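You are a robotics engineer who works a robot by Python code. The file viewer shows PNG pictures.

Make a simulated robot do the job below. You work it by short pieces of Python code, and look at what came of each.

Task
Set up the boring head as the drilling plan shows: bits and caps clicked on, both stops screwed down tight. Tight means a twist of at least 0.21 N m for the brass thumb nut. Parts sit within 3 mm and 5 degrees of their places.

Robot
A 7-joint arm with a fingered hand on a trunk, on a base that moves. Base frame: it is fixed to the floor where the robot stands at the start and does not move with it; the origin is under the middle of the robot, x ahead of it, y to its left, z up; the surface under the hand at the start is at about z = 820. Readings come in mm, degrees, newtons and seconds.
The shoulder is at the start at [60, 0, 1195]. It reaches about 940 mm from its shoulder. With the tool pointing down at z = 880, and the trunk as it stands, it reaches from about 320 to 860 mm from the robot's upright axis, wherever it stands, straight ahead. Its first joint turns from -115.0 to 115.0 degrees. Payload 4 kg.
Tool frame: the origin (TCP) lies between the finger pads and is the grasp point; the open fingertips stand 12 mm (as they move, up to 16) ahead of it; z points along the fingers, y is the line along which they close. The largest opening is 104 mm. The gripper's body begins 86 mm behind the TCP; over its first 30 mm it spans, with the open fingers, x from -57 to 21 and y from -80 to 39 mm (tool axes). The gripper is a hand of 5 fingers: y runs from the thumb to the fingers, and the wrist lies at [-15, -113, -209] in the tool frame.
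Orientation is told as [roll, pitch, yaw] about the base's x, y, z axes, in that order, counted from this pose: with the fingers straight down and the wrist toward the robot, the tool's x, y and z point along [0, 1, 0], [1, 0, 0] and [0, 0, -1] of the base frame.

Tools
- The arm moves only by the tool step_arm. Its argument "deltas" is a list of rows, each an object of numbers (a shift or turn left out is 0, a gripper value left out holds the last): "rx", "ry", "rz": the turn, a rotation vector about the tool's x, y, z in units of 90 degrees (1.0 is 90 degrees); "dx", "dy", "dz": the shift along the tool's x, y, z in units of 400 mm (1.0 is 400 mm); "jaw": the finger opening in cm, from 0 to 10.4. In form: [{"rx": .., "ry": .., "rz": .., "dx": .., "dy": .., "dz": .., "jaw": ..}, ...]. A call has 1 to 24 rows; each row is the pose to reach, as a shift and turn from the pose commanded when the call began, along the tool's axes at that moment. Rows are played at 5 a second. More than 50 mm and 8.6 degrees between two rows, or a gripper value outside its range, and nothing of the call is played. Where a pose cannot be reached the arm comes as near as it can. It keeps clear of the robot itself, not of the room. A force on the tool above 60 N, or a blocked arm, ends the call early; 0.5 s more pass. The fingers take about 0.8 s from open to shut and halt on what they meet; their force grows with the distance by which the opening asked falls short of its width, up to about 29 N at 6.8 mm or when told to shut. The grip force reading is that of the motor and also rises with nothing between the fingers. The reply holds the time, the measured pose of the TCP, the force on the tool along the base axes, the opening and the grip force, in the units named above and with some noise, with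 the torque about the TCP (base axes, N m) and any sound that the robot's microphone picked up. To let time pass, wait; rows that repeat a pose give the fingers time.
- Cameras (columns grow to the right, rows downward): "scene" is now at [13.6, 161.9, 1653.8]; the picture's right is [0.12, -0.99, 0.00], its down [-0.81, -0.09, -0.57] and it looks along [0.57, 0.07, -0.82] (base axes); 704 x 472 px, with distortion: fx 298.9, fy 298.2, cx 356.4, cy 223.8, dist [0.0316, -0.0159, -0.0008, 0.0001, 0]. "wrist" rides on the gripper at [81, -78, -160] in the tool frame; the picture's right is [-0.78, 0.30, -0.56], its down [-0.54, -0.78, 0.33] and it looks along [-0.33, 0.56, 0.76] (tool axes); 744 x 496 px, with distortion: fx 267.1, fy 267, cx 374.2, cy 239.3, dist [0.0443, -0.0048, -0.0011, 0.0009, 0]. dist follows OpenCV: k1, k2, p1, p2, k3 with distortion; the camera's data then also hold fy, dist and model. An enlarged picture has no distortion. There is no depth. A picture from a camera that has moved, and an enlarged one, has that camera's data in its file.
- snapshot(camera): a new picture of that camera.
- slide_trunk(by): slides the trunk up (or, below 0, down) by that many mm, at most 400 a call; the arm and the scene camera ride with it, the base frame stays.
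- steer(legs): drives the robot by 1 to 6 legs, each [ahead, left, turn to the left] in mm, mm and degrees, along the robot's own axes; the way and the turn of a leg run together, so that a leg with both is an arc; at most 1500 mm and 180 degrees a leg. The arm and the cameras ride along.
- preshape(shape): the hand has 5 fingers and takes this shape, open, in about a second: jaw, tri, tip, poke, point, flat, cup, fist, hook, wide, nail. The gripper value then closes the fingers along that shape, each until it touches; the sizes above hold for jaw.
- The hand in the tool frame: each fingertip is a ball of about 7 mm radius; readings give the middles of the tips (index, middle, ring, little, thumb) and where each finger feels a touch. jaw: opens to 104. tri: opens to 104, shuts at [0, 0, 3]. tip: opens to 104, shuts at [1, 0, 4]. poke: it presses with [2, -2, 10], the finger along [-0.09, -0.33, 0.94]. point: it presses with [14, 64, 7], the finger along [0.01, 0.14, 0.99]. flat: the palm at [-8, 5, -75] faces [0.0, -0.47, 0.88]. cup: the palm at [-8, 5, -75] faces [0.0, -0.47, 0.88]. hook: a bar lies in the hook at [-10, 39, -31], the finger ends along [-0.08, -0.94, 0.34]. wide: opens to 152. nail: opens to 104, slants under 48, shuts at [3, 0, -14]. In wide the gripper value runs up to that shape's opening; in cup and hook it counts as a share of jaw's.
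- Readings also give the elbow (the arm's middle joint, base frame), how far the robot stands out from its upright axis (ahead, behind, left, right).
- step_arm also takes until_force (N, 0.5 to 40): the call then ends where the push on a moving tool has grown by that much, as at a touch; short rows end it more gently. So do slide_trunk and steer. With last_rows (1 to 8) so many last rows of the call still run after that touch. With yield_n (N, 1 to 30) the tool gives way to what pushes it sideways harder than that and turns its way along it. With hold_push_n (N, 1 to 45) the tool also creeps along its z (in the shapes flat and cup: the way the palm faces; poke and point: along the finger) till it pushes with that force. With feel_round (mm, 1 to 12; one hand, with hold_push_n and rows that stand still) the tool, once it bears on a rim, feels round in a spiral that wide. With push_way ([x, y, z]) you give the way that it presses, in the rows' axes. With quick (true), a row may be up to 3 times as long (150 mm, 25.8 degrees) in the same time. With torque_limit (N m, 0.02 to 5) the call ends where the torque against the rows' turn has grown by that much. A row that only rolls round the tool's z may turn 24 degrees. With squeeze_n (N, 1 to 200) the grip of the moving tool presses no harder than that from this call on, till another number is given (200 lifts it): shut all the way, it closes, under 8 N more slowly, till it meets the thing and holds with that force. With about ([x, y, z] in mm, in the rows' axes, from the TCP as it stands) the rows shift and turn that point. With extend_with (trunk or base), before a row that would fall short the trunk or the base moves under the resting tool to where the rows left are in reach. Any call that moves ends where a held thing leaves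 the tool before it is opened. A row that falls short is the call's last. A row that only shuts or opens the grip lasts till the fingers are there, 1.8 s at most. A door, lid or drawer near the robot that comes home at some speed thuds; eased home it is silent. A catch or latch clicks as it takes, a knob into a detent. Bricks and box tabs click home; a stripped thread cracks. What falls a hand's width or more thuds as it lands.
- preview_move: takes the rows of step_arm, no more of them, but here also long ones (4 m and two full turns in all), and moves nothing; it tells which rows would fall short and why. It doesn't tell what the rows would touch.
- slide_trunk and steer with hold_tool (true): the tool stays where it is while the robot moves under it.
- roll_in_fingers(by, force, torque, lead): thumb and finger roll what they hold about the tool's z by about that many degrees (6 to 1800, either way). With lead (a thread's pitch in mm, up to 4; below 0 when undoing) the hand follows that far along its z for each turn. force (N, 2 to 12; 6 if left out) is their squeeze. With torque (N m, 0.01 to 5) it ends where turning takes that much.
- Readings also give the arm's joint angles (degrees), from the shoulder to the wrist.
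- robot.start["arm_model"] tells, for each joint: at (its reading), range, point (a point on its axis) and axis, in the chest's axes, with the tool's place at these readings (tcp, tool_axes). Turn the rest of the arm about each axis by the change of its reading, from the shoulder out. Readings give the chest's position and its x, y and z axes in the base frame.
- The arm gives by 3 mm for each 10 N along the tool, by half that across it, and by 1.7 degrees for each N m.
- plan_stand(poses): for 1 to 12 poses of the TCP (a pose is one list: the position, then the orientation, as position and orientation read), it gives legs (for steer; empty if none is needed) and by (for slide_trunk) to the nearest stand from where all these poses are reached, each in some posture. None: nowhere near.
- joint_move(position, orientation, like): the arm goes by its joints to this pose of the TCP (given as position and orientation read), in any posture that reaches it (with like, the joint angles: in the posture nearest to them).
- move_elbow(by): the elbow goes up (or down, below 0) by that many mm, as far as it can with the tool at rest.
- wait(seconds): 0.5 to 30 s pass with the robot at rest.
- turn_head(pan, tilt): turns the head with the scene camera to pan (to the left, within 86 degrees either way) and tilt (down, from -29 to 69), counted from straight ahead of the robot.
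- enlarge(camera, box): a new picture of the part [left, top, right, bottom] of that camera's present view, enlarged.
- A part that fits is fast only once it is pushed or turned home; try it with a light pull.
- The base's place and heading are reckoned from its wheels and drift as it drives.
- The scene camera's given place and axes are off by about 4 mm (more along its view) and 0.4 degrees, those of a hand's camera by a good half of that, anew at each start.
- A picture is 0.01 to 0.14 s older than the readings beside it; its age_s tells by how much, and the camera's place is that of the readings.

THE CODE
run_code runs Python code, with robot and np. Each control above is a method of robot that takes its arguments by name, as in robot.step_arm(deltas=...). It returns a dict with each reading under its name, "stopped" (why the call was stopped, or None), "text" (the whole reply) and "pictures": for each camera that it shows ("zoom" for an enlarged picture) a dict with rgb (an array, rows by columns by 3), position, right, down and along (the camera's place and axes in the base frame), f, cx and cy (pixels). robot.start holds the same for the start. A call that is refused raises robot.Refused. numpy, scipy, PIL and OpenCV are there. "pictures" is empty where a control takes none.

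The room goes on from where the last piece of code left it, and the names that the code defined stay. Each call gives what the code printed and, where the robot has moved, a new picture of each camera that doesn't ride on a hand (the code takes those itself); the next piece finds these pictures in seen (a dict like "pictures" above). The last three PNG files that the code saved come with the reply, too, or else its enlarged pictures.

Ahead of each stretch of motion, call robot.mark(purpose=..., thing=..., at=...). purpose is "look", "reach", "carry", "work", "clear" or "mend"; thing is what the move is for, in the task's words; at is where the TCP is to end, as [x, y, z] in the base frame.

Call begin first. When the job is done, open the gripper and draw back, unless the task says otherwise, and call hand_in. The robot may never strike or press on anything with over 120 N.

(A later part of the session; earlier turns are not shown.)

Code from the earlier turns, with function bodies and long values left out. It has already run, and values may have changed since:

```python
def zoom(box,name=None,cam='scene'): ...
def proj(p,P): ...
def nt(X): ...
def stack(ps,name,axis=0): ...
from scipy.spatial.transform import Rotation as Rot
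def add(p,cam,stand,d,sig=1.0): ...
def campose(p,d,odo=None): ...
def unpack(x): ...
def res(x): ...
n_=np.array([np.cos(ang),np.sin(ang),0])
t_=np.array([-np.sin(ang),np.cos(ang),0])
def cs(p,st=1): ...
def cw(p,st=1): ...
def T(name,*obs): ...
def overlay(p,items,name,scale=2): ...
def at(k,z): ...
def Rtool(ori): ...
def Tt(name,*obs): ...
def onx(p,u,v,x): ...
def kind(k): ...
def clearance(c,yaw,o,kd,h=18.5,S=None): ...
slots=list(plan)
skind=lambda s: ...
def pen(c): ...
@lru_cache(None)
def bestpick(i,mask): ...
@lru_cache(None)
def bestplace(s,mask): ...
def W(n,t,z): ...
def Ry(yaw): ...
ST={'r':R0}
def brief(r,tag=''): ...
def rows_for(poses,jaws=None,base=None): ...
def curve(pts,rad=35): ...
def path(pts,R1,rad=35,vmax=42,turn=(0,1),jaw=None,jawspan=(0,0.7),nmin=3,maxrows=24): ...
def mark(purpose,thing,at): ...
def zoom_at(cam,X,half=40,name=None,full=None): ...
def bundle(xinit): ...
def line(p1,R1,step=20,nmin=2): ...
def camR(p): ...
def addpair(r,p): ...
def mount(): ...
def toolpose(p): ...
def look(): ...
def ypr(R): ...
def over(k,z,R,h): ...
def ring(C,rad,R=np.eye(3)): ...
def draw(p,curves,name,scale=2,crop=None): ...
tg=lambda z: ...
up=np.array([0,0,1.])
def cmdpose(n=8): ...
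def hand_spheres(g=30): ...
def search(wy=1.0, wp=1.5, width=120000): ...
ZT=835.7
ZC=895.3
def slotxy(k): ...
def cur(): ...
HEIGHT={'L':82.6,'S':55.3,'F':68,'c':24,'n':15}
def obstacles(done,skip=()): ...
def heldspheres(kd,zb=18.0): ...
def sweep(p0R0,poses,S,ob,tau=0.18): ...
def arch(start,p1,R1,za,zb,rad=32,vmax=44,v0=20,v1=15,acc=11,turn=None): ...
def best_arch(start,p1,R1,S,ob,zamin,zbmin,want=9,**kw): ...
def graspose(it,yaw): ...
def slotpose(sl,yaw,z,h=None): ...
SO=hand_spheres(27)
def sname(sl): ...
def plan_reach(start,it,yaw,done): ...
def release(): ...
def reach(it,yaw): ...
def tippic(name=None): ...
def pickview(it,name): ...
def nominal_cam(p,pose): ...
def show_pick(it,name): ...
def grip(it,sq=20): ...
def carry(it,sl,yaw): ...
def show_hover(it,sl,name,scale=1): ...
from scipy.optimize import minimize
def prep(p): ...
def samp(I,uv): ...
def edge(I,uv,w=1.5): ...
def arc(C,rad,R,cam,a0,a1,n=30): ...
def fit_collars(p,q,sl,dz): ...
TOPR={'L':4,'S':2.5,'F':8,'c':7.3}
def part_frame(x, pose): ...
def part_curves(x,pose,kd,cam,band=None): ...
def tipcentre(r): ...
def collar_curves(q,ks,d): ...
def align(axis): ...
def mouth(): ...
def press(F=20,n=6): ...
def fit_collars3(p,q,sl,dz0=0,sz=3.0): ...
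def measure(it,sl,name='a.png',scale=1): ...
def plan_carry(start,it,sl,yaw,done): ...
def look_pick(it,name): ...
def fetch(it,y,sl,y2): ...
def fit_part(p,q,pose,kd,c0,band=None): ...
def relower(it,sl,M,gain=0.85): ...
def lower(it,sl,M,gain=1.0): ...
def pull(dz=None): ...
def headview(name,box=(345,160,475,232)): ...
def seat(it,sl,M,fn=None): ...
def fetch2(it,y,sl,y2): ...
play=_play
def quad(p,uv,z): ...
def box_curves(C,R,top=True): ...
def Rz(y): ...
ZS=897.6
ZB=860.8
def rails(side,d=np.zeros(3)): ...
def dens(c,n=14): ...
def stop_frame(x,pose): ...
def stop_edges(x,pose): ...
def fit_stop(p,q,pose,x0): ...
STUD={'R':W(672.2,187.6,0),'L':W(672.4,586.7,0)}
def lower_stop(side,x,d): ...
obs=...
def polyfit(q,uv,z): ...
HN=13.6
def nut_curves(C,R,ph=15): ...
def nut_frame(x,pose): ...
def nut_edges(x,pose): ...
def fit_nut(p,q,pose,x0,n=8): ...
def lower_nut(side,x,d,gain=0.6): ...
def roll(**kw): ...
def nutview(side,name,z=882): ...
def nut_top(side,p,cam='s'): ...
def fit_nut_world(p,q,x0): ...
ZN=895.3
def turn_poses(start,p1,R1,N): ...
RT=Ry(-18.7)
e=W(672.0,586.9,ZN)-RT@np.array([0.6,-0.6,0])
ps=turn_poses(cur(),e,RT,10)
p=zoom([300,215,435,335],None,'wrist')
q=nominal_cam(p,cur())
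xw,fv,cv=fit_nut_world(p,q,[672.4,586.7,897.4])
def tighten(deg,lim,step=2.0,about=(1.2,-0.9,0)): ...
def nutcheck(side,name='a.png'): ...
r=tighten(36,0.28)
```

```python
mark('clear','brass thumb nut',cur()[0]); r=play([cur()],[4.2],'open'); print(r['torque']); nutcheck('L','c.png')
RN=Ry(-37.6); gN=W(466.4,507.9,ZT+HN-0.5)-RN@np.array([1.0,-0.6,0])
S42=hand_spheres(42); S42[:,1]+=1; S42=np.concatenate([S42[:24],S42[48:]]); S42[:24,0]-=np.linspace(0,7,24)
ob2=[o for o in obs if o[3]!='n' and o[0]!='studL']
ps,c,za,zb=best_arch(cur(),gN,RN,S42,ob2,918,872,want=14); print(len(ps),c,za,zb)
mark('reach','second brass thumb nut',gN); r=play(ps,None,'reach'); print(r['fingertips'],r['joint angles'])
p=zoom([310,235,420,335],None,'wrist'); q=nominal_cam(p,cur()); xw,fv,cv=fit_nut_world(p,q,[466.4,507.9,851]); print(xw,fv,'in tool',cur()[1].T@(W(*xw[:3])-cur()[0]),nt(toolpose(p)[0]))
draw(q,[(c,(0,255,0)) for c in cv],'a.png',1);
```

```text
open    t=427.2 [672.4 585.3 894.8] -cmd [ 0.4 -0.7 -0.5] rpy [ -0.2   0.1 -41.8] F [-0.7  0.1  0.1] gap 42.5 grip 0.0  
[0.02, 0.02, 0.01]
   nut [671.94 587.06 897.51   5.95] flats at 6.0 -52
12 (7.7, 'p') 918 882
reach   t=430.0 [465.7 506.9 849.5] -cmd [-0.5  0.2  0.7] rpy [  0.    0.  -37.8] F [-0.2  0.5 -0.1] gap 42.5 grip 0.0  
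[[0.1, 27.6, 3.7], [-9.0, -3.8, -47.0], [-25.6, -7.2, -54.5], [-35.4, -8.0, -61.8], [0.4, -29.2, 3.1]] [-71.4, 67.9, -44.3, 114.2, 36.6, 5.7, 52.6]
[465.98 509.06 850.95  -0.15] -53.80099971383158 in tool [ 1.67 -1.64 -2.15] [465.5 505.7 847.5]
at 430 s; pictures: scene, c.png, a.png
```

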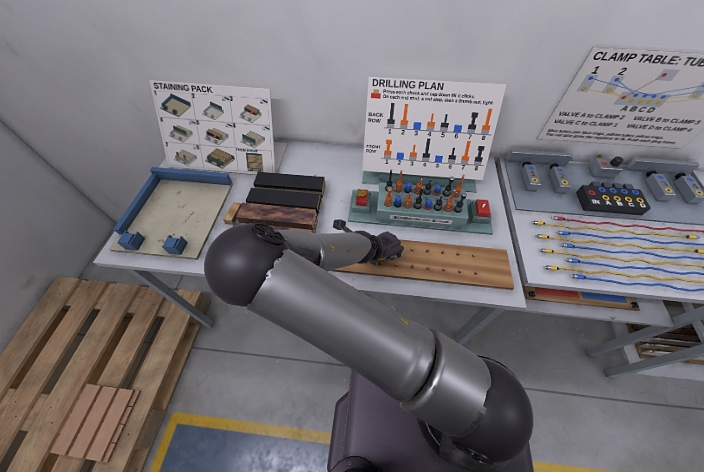

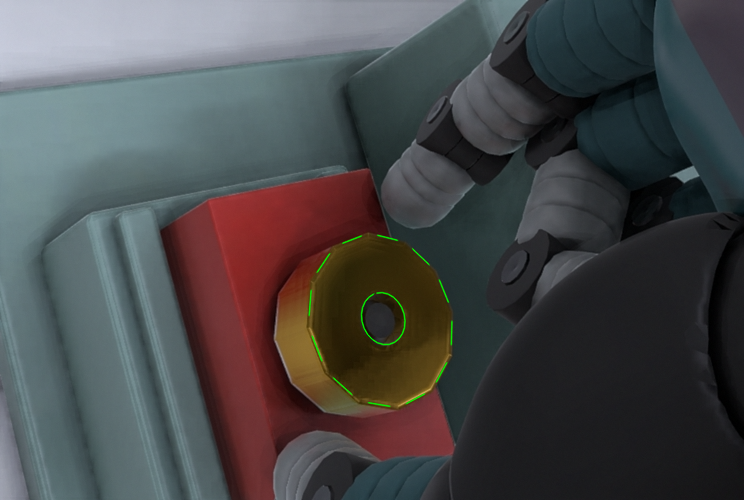

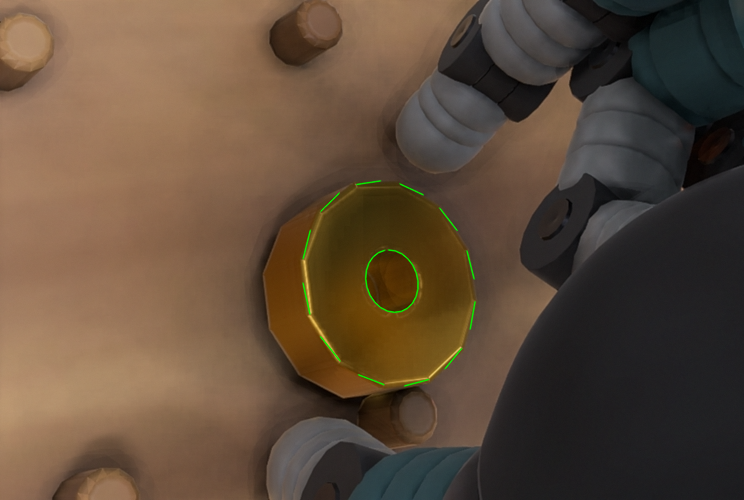

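```python
r=play([cur()],[1.5],'grip',squeeze_n=12); print(r['fingertips'],[l for l in r['text'].split('\n') if l.startswith('touch')])
S28=hand_spheres(28); S28[:,1]+=1
BODY=np.array([(a,b,-101,15) for a in (-42,-18,6) for b in (-65,-40,-15,10,24)]+[(81,-78,-160,30),(0,0,4,15)],float)
SN=np.concatenate([S28,BODY]); ob3=[o for o in obs if o[3] not in('n','p') and o[0]!='studR']
RT=Ry(-45); e=STUD['R']+[0,0,ZS+5.5+HN+0.3]-RT@np.array([1.6,-1.0,0])
p0=cur()[0]
ps,_=path([np.array([p0[0],p0[1],915]),W(560,200,945),e+22*up,e],RT,rad=[40,90,20],vmax=42,turn=(0.15,0.85))
print(len(ps),sweep(cur(),ps,SN,ob3)); print([ (y,sweep((e-22*up,Ry(y)),[(e-22*up,Ry(y))],np.concatenate([S42,BODY]),ob3)) for y in (-20,-45,-60,-75,-90)])
print(robot.preview_move(deltas=rows_for(ps))['text'][:40])
if 20<r['finger_gap']<33 and sweep(cur(),ps,SN,ob3)[0]>12:
    mark('carry','second brass thumb nut to the right end stud',e-15*up); r=play(ps,None,'carry'); print(r['fingertips'],r['joint angles'])
    p=zoom([300,230,425,345],None,'wrist'); q=nominal_cam(p,cur())
    x,fv=fit_nut(p,q,cur(),[1.6,-1.0,0.4,0,0,0]); print(x,fv,nt(toolpose(p)[0]))
    C,R=nut_frame(x,cur()); print('hub bottom - stud',nt(C-STUD['R']))
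    draw(q,[(c,(255,255,0)) for c in box_curves(STUD['R']+[0,0,ZB],Rz(0))[1:]]+[(c,(0,255,0)) for c in nut_edges(x,cur())],'a.png',2)
```

```text
grip    t=431.2 [465.5 506.8 849.4] -cmd [-0.7  0.1  0.6] rpy [  0.    0.1 -37.7] F [ 0.  -0.  -0.1] gap 25.6 grip 11.8  
[[0.2, 18.7, 4.0], [-8.4, -4.2, -52.8], [-24.4, -7.3, -60.8], [-36.1, -8.0, -67.2], [0.0, -19.9, 2.6]] ['touch: [[-0.6, 13.3, 4.3], -, -, -, [0.3, -14.9, 2.4]]']
16 (39.1, 'f8')
[(-20, (37.5, 'head')), (-45, (27.9, 'head')), (-60, (23.5, 'head')), (-75, (19.2, 'head')), (-90, (18.0, 'head'))]
every row is in reach
fingertips at the 
carry   t=435.0 [671.2 184.9 918.1] -cmd [-0.6 -0.8  1.1] rpy [  0.    0.3 -45. ] F [-0.4  0.4 -0.7] gap 24.9 grip 12.5  
[[0.2, 18.7, 4.0], [-8.5, -1.5, -58.7], [-24.9, -4.3, -65.8], [-37.2, -4.6, -71.1], [0.0, -19.9, 2.6]] [-7.4, 61.3, -31.6, 81.4, 15.6, 12.5, 28.4]
[ 1.44 -0.4   0.63 -2.74 -0.46 -1.76] -66.42250464702748 [670.5 185.1 916.8]
hub bottom - stud [  0.   -0.9 902.8]
at 435 s; pictures: scene, a.png
```

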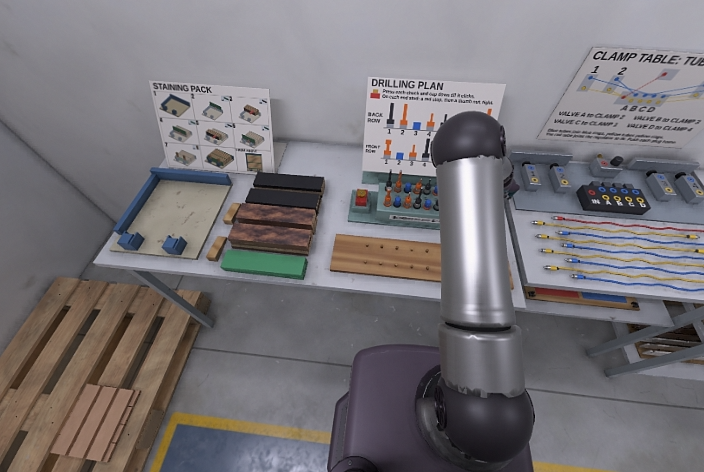

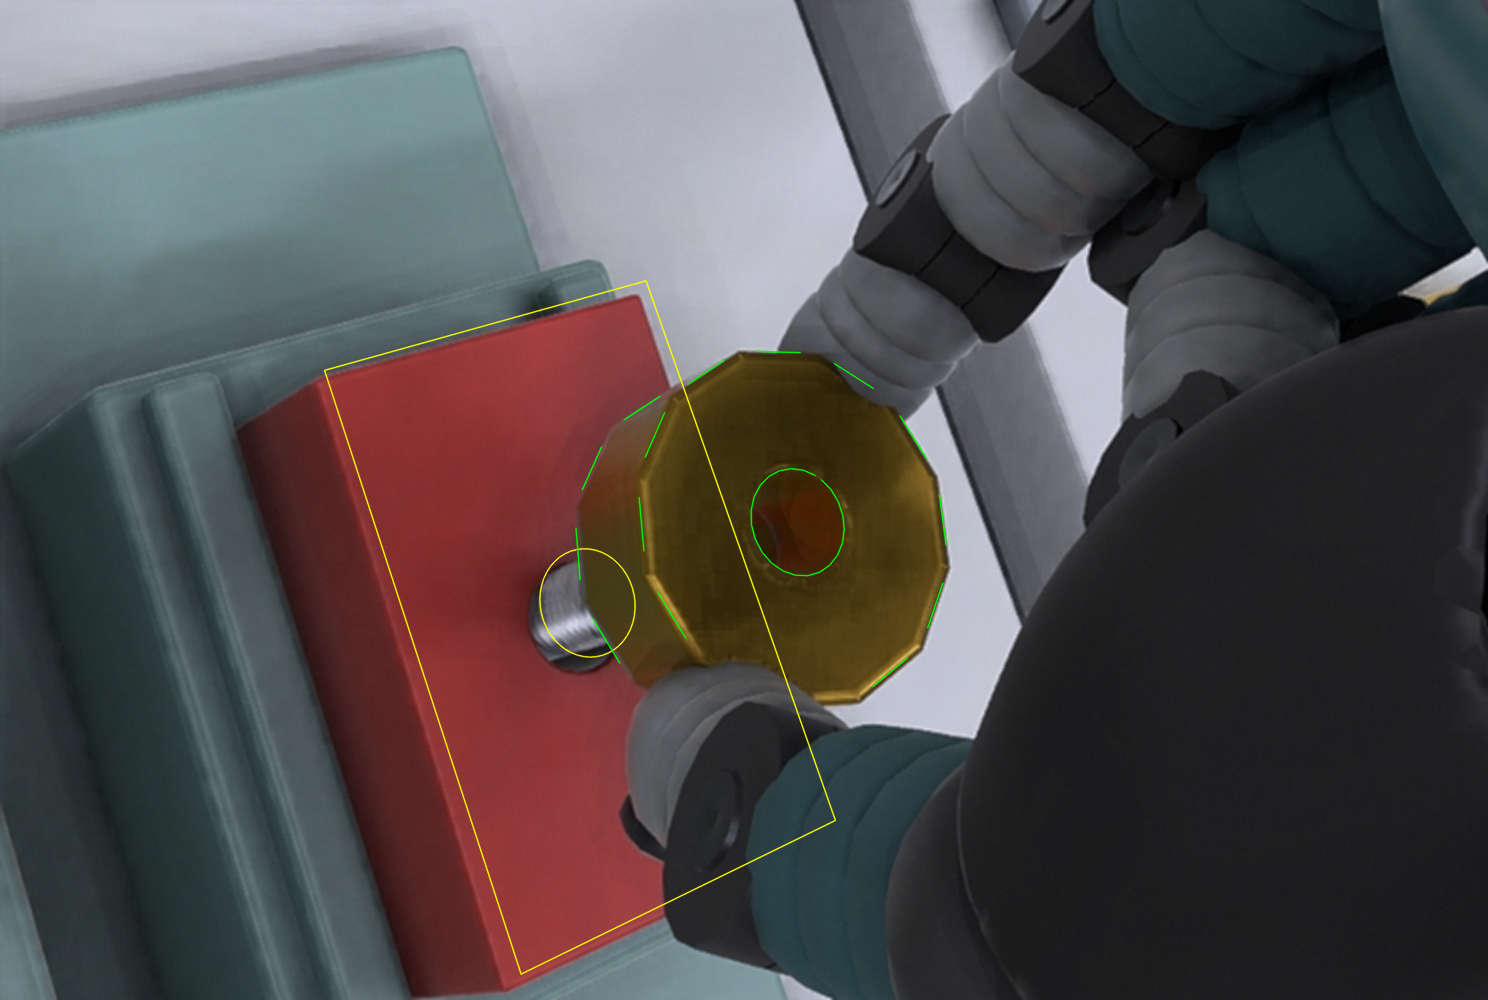

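```python
h=lower_nut('R',x,-0.5*n_+0.7*t_)
p=zoom([300,230,425,345],None,'wrist'); q=nominal_cam(p,cur()); x2,fv=fit_nut(p,q,cur(),x,4); print(x2,fv,nt(toolpose(p)[0])); C,R=nut_frame(x2,cur()); print('hub bottom - stud',nt(C-STUD['R']))
draw(q,[(c,(255,255,0)) for c in box_curves(STUD['R']+[0,0,ZB],Rz(0))[1:]],'a.png',1);
```

```text
lower   t=438.2 [672.2 187.4 900.8] -cmd [1.9 0.2 0.1] rpy [  1.6  -0.1 -44.9] F [ 1.7 -0.2 -0.4] gap 25.8 grip 11.8 ["stopped in row 13: the force on the tool changed by as much as was asked; the commanded pose now lies on the row's line, as far along as the tool got"] 
   hub bottom at 886.6 (stud top 897.6)
[ 0.88 -0.09  0.32 -1.77 -0.79 -2.48] -68.5326835354817 [671.3 186.9 901. ]
hub bottom - stud [ -1.3   0.2 886.8]
at 438 s; pictures: scene, a.png
```

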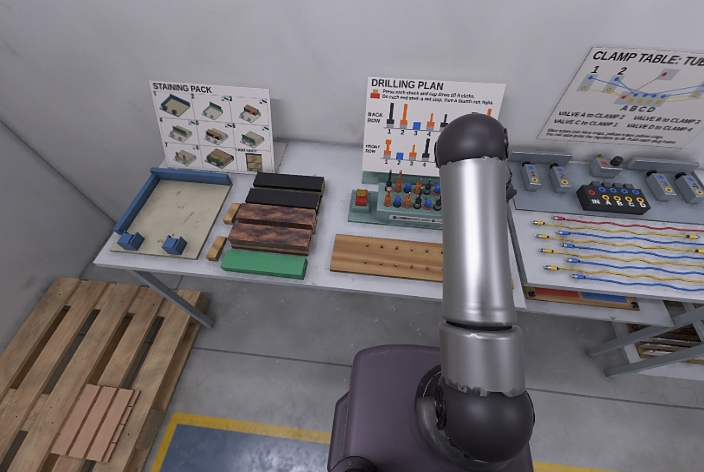

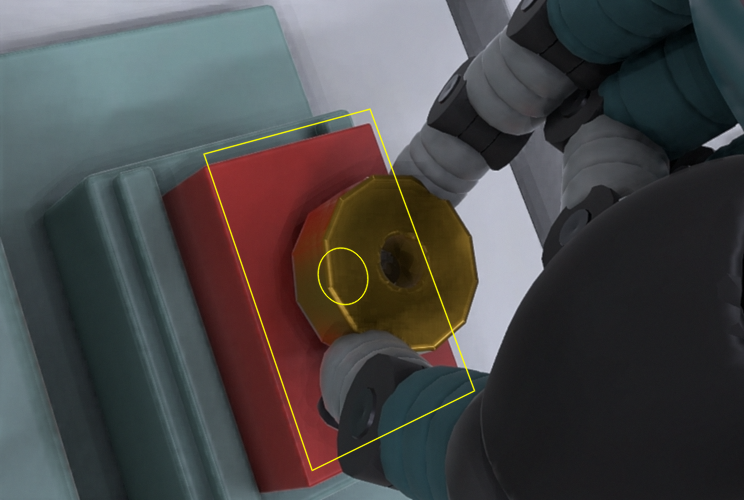

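```python
mark('work','screw down the second brass thumb nut',cur()[0]-5*up)
r=roll(by=1200,force=6,lead=1.25)
p=zoom([300,230,425,345],None,'wrist'); q=nominal_cam(p,cur()); draw(q,[(c,(255,255,0)) for c in box_curves(STUD['R']+[0,0,ZB],Rz(0))[1:]],'a.png',1)
zoom([362,268,400,298],'b.png','wrist');
```

```text
roll t=497.5 ntz [669.9 186.3 896.8] rpy 1.6 0.0 -44.9 F [ 1.1 -0.3 -0.8] Tq [ 0.01 -0.03  0.  ] gap 34.4 grip 0.2 ['fingers rolled: 1190.0', 'strokes: 30']
   cmd [670.9 187.2 897. ] [  1.57   0.29 -44.97] [[2.6, 22.8, 3.9], [-4.0, -23.2, 2.0]]
at 498 s; pictures: scene, a.png, b.png
```

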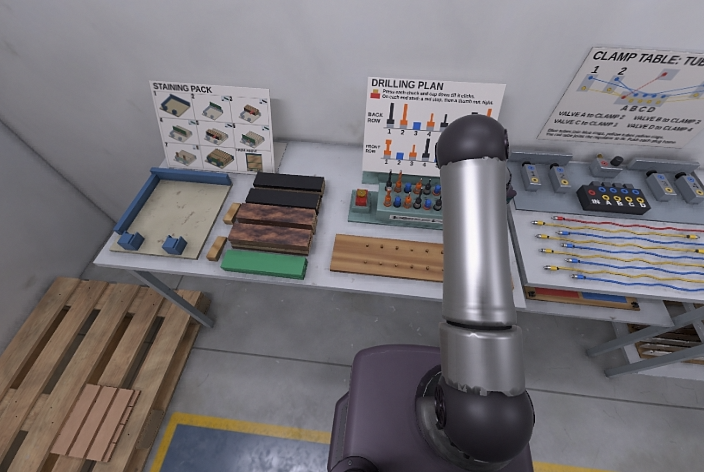

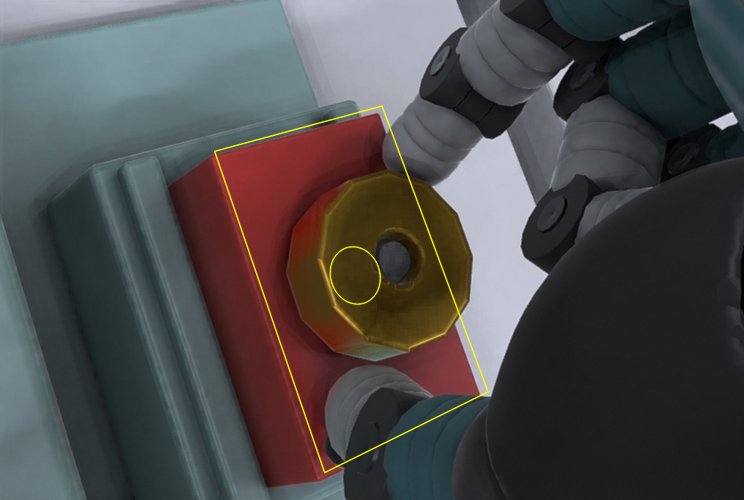

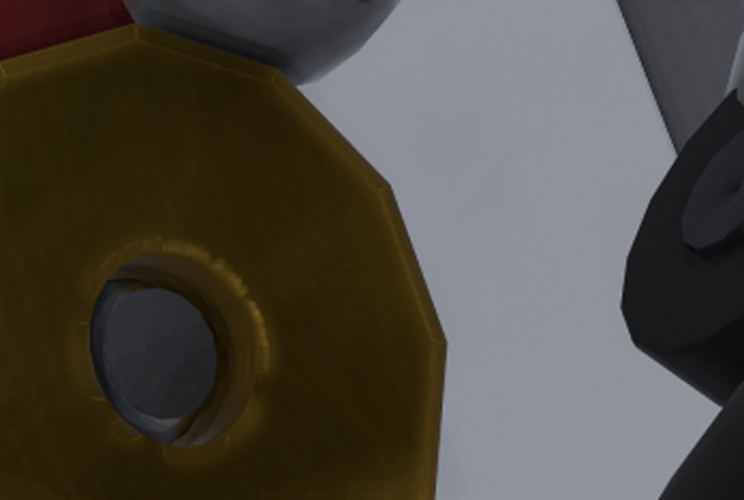

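```python
r=roll(by=480,force=6,lead=1.25); print(r['stopped'])
p=zoom([300,215,435,335],None,'wrist'); q=nominal_cam(p,cur()); xw,fv,cv=fit_nut_world(p,q,[672,187.8,897.4]); print(xw,fv,'in tool',cur()[1].T@(W(*xw[:3])-cur()[0]),nt(toolpose(p)[0]))
draw(q,[(c,(0,255,0)) for c in cv],'a.png',1); Pz=zoom([340,255,405,310],'b.png','wrist')
```

```text
roll t=596.5 ntz [659.  171.8 892.8] rpy 1.1 -4.3 -17.3 F [-0.2 -0.4  0.1] Tq [-0.   -0.04 -0.02] gap 87.2 grip 0.1 ['mean force: [0.25, -0.26, 0.45]', 'fingers rolled: 349.0', 'strokes: 11', 'stopped: it turns too hard, or the strokes slip, at about 0.24 N m']
   cmd [658.4 170.8 892.9] [  1.13  -4.35 -17.23] [[0.4, 50.7, 4.1], [-0.1, -52.4, 2.7]]
it turns too hard, or the strokes slip, at about 0.24 N m
[672.28 187.11 897.94  26.48] -64.335906891055 in tool [19.73  8.78 -4.02] [658.3 170.5 892.6]
at 596 s; pictures: scene, a.png, b.png
```

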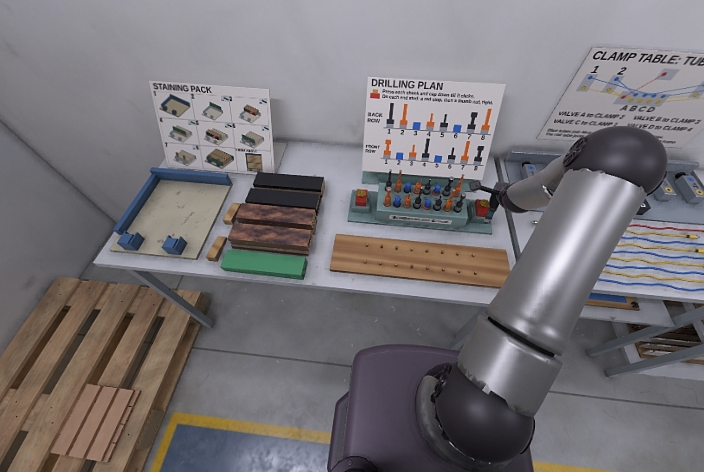

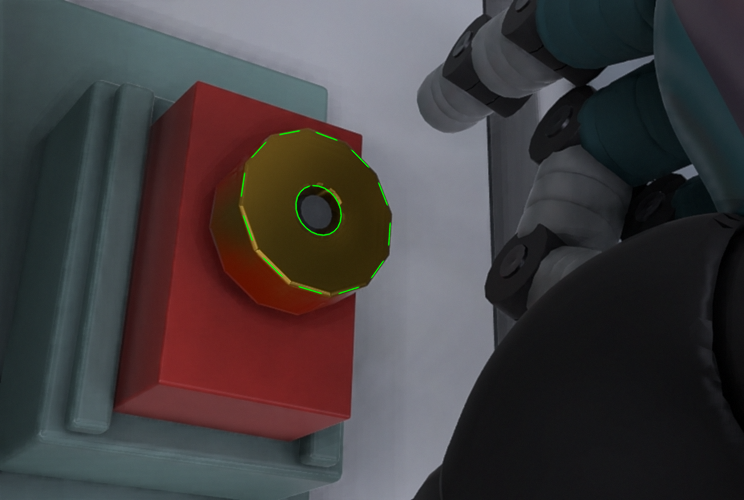

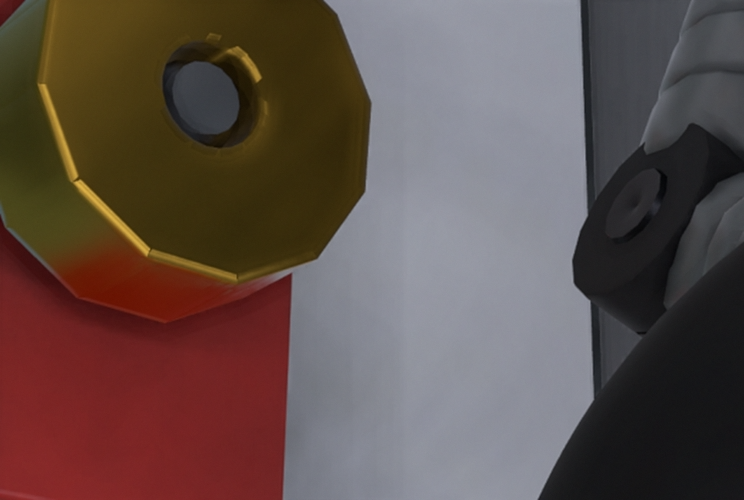

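```python
print(ST['r']['joint angles'],nt(np.array(ST['r']['elbow'])))
q=nominal_cam(Pz,cur()); polyfit(q,[(38,84),(73,181),(147,255),(237,281),(318,261),(367,190),(372,103),(337,12)],897.5)
headview('a.png',(345,160,500,232))
for y in (-3.5,26.5,-33.5):
    print(y,robot.preview_move(deltas=rows_for([(W(672,187.5,895.3),Ry(y)),(W(672,187.5,895.3),Ry(y-30))]))['text'][:30])
```

```text
[26.1, 57.9, 7.2, 87.4, 1.5, -6.2, -8.8] [ 330.2  241.1 1380.1]
centre [672.57 186.6 ] R 15.098838181912003 vertex at 11.181575174226113 flat normal at -3.8184248257738886
-3.5 every row is in reach
fingerti
26.5 every row is in reach
fingerti
-33.5 every row is in reach
fingerti
at 596 s; pictures: scene, a.png
```

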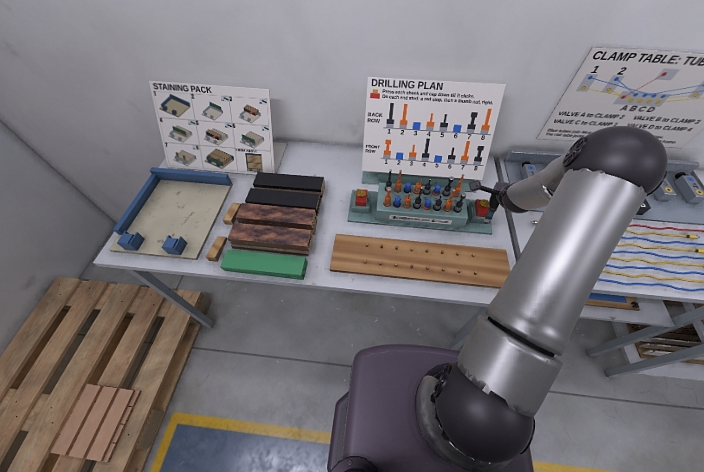

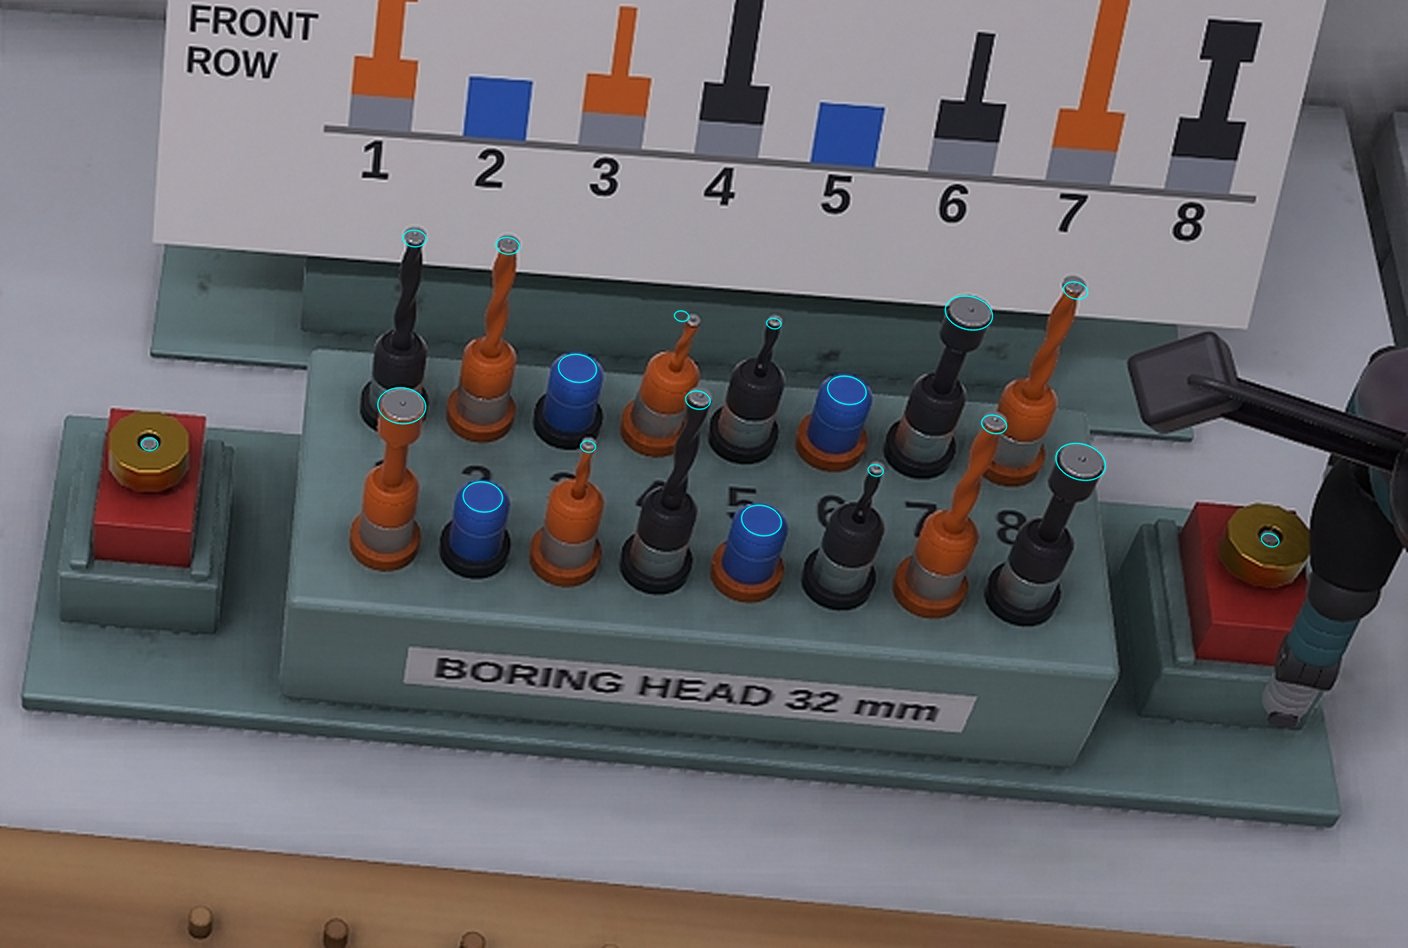

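```python
def closeup(box,name):
    p=zoom(list(box)); q=cs(p); cv=[]
    for s in slots:
        kd=skind(s); cv+=[(ring(at(s,ZC+HEIGHT[kd]+0.8),TOPR[kd]),(0,255,255)),(arc(at(s,ZC+14.6),9.5,np.eye(3),q['position'],-80,80),(0,255,0))]
    draw(q,cv,name,2); return p
Pb4=closeup((398,174,438,202),'a.png'); closeup((376,166,426,216),'b.png'); closeup((422,170,474,220),'c.png');
```

```text
at 596 s; pictures: a.png, b.png, c.png
```

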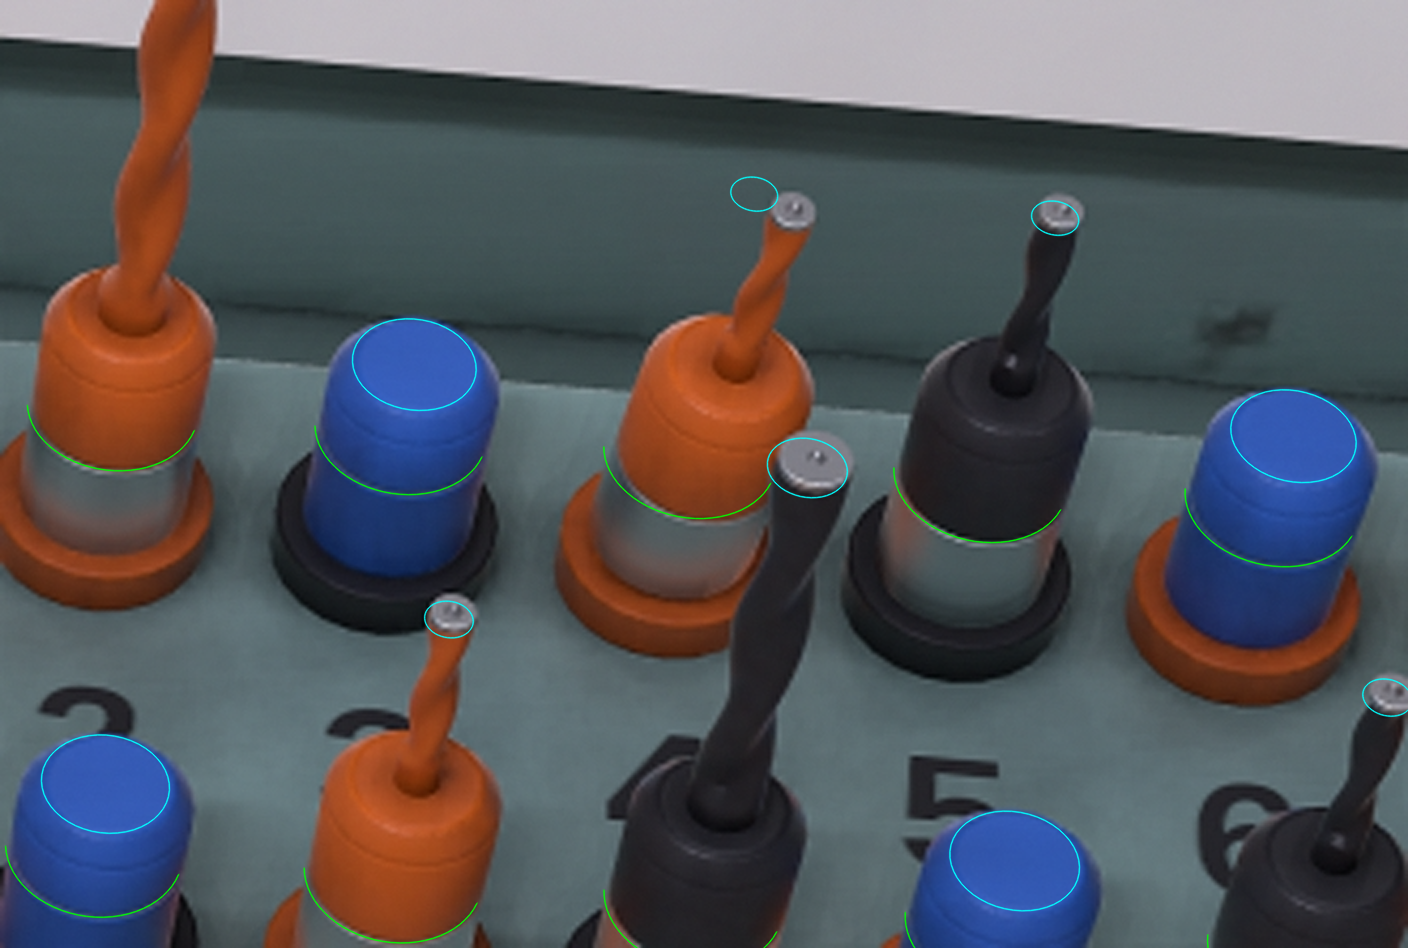

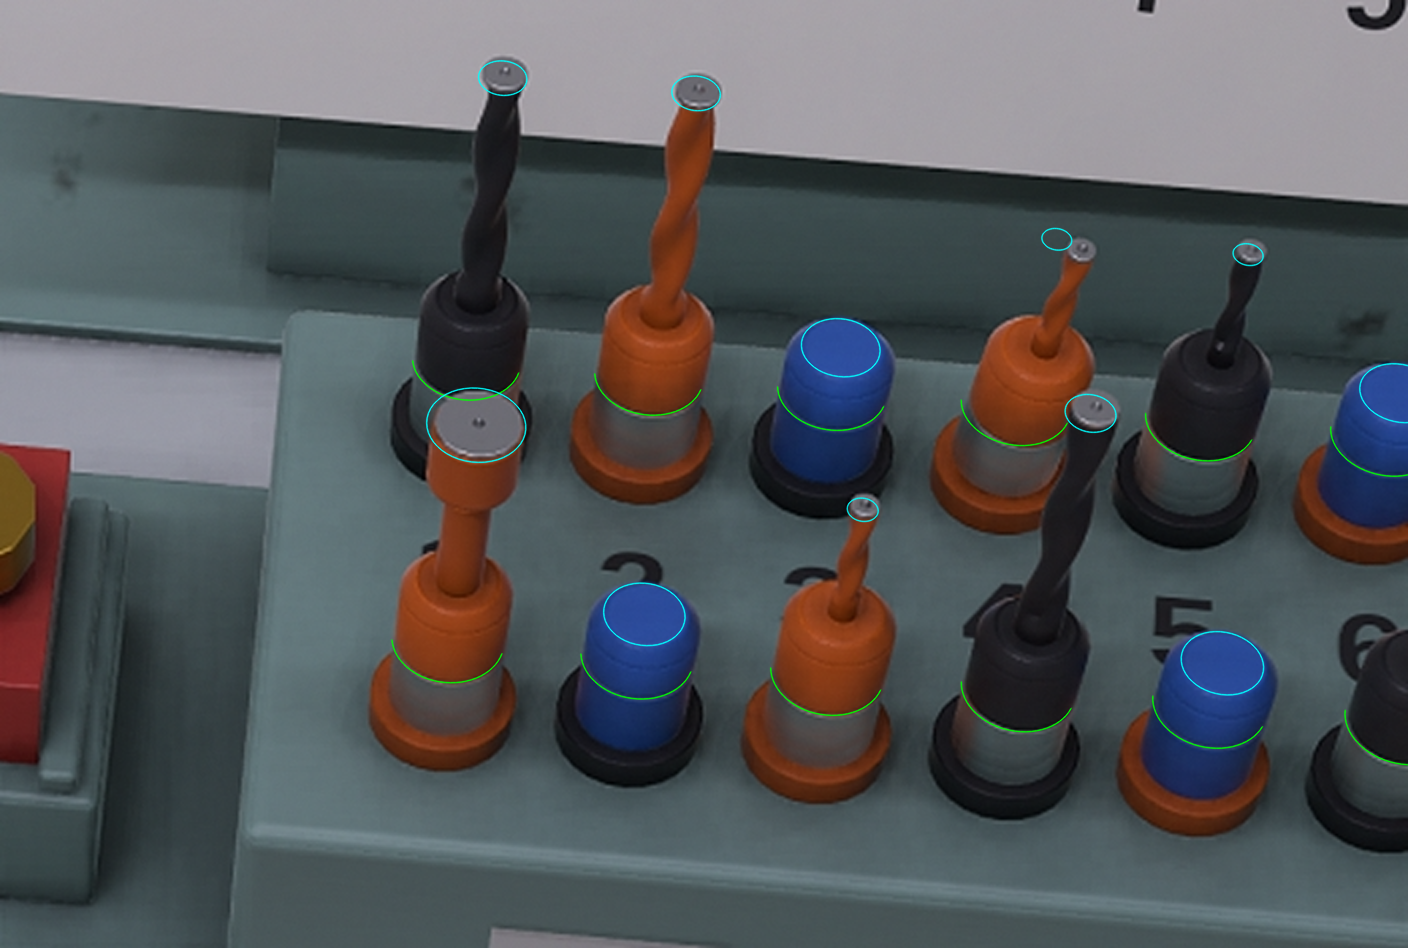

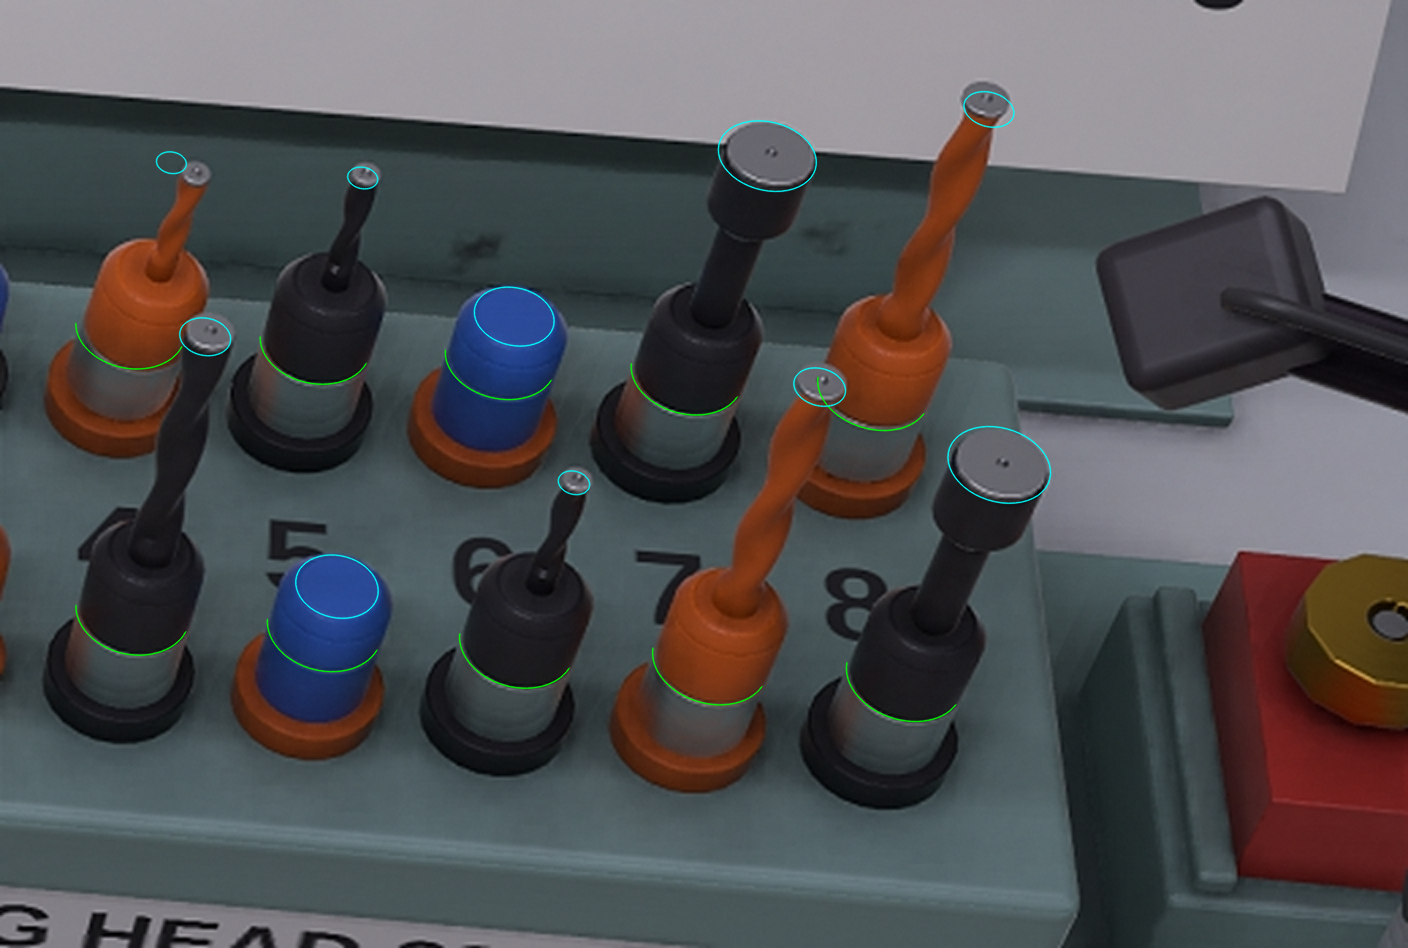

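```python
RT=Ry(26.2); e=W(672.2,187.2,ZN)-RT@np.array([0.8,-0.6,0])
ps=turn_poses(cur(),e,RT,9); jaws=[None]*5+[7.0,5.6,4.4,4.4]
mark('reach','second brass thumb nut, new grip to tighten it',e); r=play(ps,jaws,'regrip'); print(r['fingertips'],r['joint angles'])
p=zoom([300,215,435,335],None,'wrist'); q=nominal_cam(p,cur()); print(nt(toolpose(p)[0]))
xw,fv,cv=fit_nut_world(p,q,[672.2,187.4,897.4]); nin=cur()[1].T@(W(*xw[:3])-cur()[0]); print(xw,fv,'in tool',nin)
draw(q,[(c,(0,255,0)) for c in cv],'a.png',1); NB=zoom([467,192,497,216],'b.png')
```

```text
regrip  t=598.8 [672.4 186.2 894.4] -cmd [-0.7 -0.6 -0.9] rpy [ 0.  -0.3 26.3] F [0.5 0.2 0. ] gap 42.8 grip 0.0  
[[-0.1, 26.1, 4.1], [-8.4, -3.7, -47.4], [-24.9, -6.9, -56.2], [-36.2, -7.7, -62.5], [0.2, -28.3, 1.8]] [50.9, 74.3, 47.0, 69.8, -23.4, 27.4, -48.7]
[673.1 186.8 895.1]
[673.82 188.13 897.34  26.39] -60.38587384639456 in tool [ 0.92  1.27 -2.04]
at 599 s; pictures: scene, a.png, b.png
```

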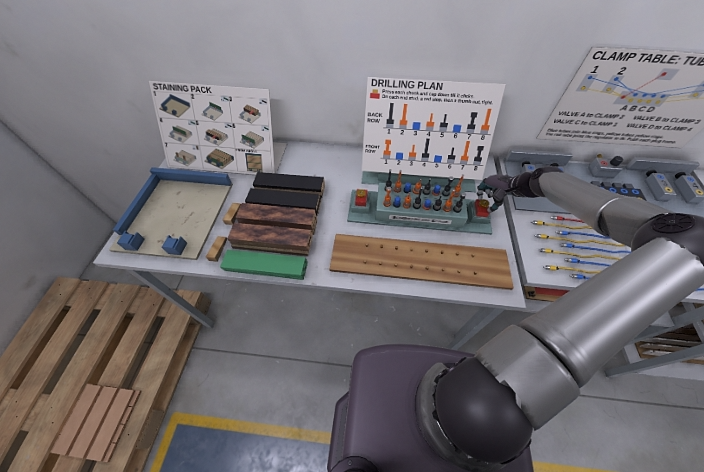

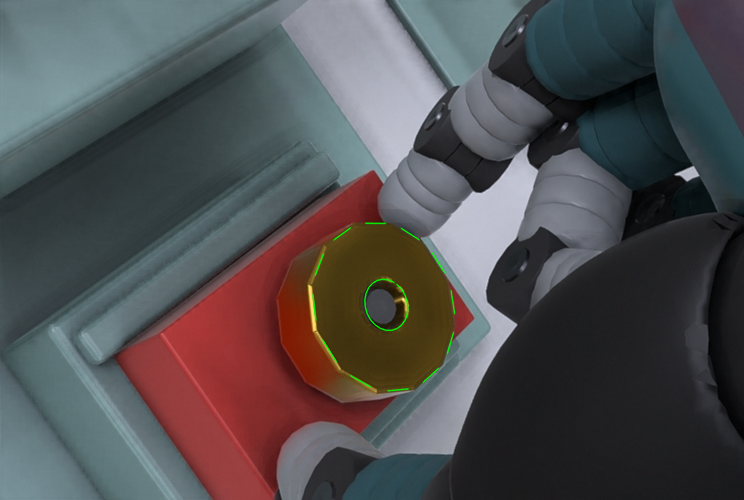

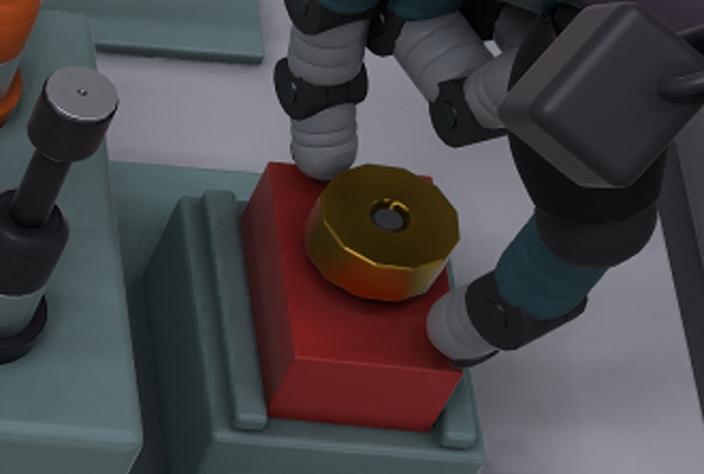

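```python
pc=cmdpose(); print(nt(pc[0]), ypr(pc[1]), nt(cur()[0]))
assert np.linalg.norm(pc[0]-cur()[0])<1.5
mark('work','tighten the second brass thumb nut',cur()[0])
r=play([(cur()[0]+cur()[1]@np.array([0,1.0,0]),cur()[1])],[1.5],'grip',squeeze_n=200); print(r['torque'],[r['fingertips'][i] for i in (0,4)])
if 20<r['finger_gap']<30:
    r=tighten(36,0.28,about=(0.8,0.0,0)); nutcheck('R'); zoom([467,192,497,216],'b.png')
```

```text
[673.2 186.7 895.2] [-0.03 -0.04 26.2 ] [673.1 186.7 895.3]
grip    t=600.2 [674.8 183.3 895.2] -cmd [ 0.8 -3.9 -0.1] rpy [ 0.  -0.3 26.1] F [ 1.6 -3.4 -0.2] gap 23.6 grip 28.9  
[-0.02, 0.01, -0.02] [[0.0, 16.9, 2.8], [-0.5, -17.7, 1.7]]
tighten t=604.9 [674.5 179.3 896.6] -cmd [ 0.8 -2.2  0.9] rpy [-0.4 -0.5  1.6] F [ 0.7 -6.5  0.2] gap 21.4 grip 27.1 ['stopped in row 14: the torque grew by the amount asked; the commanded pose is now the measured one'] 
   torque [-0.05, -0.04, 0.28] cmd yaw 1.3 [[2.5, 16.0, 3.3], [0.3, -17.0, 1.6]] ['touch: [[2.7, 12.9, 2.8], -, -, -, [2.9, -14.3, 1.7]]']
   nut [674.32 187.21 897.51  18.33] flats at 18.3 -60
at 605 s; pictures: scene, a.png, b.png
```

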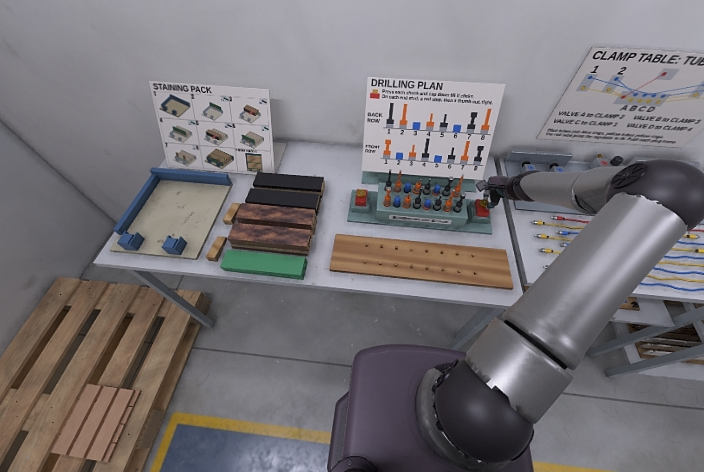

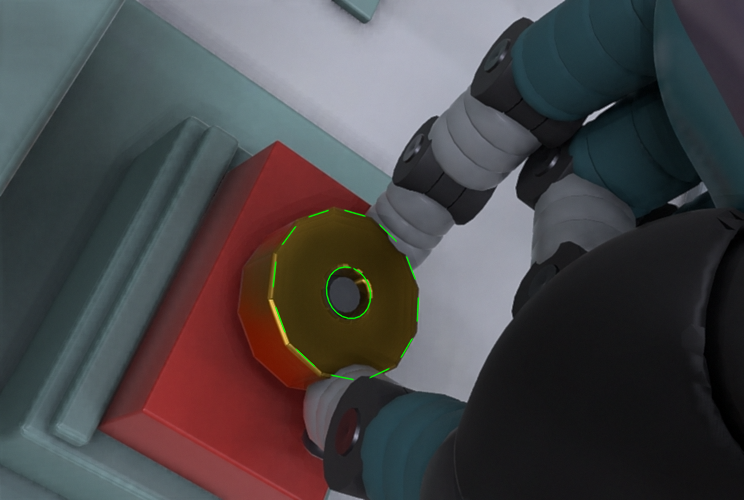

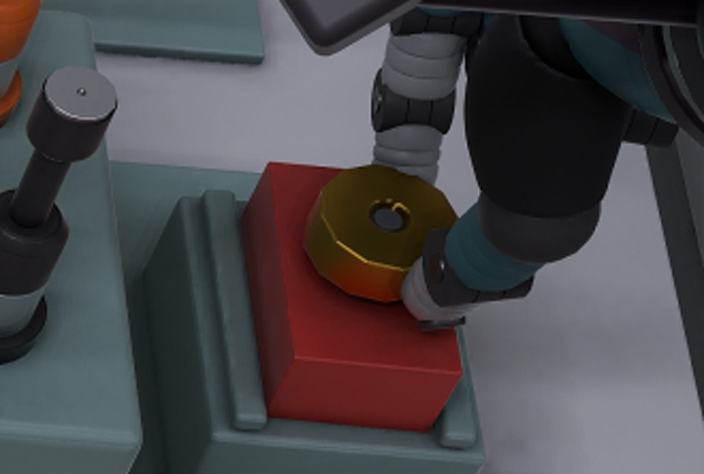

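```python
mark('clear','second brass thumb nut',cur()[0]); r=play([cur()],[4.4],'open'); print(r['torque'])
ob4=[o for o in obs if o[3] not in('n','p') and o[0] not in('b4','studR')]
for y in (15,20,25,30,35,40):
    g=slotxy('b4')-0.8*n_-1.0*t_+[0,0,915.5]-Ry(y)@np.array([0.2,1.2,0]); print(y,sweep((g,Ry(y)),[(g,Ry(y))],np.concatenate([SO,BODY[:-1]]),ob4))
RB=Ry(28); gB=slotxy('b4')-0.8*n_-1.0*t_+[0,0,915.5]-RB@np.array([0.2,1.2,0]); hv=gB*[1,1,0]+[0,0,1003]
p0=cur()[0]; ps,_=path([np.array([p0[0],p0[1],1022]),hv*[1,1,0]+[0,0,1015],hv],RB,rad=[45,14],vmax=40,turn=(0.3,0.9))
c=sweep(cur(),ps,np.concatenate([S42,BODY[:-1]]),ob4); print(len(ps),c,robot.preview_move(deltas=rows_for(ps))['text'][:22])
S104=hand_spheres(104); print('open at hover',sweep((hv,RB),[(hv,RB)],S104,ob4))
if c[0]>12:
    mark('mend','leaning short orange bit on back spindle 4',gB); r=play(ps,None,'reach')
    r=robot.preshape(shape='tri'); ST['r']=r; print(r['fingertips'],nt(np.array(r['position'])),r['joint angles'])
    full=robot.snapshot(camera='wrist')['pictures']['wrist']; Wb4=zoom_at('wrist',at('b4',925),48,'a.png',full); Sb4=closeup((398,174,438,202),'b.png')
```

```text
open    t=607.3 [674.4 179.7 896.7] -cmd [ 0.7 -1.8  1. ] rpy [-0.4 -0.5  1.6] F [-5.9 -7.5  0.6] gap 45.8 grip 0.1  
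[0.01, -0.03, -0.01]
15 (-0.6, 'b5')
20 (1.5, 'b5')
25 (3.4, 'b5')
30 (3.8, 'b3')
35 (1.6, 'b3')
40 (-0.7, 'b3')
12 (29.2, 'b8') every row is in reach

open at hover (27.3, 'f4')
reach   t=610.2 [ 704.1  402.4 1001. ] -cmd [ 1.4  1.1 -2. ] rpy [-0.3  0.3 27.9] F [ 0.2 -0.1  0.7] gap 45.9 grip 0.1  
[[8.6, 54.3, 3.9], [-9.1, 54.7, 3.4], [-25.2, -7.0, -55.5], [-36.3, -8.5, -61.8], [0.7, -57.8, 1.1]] [ 704.1  402.2 1001. ] [25.0, 54.3, 35.5, 78.1, -16.4, 22.8, -25.3]
at 613 s; pictures: scene, a.png, b.png
```

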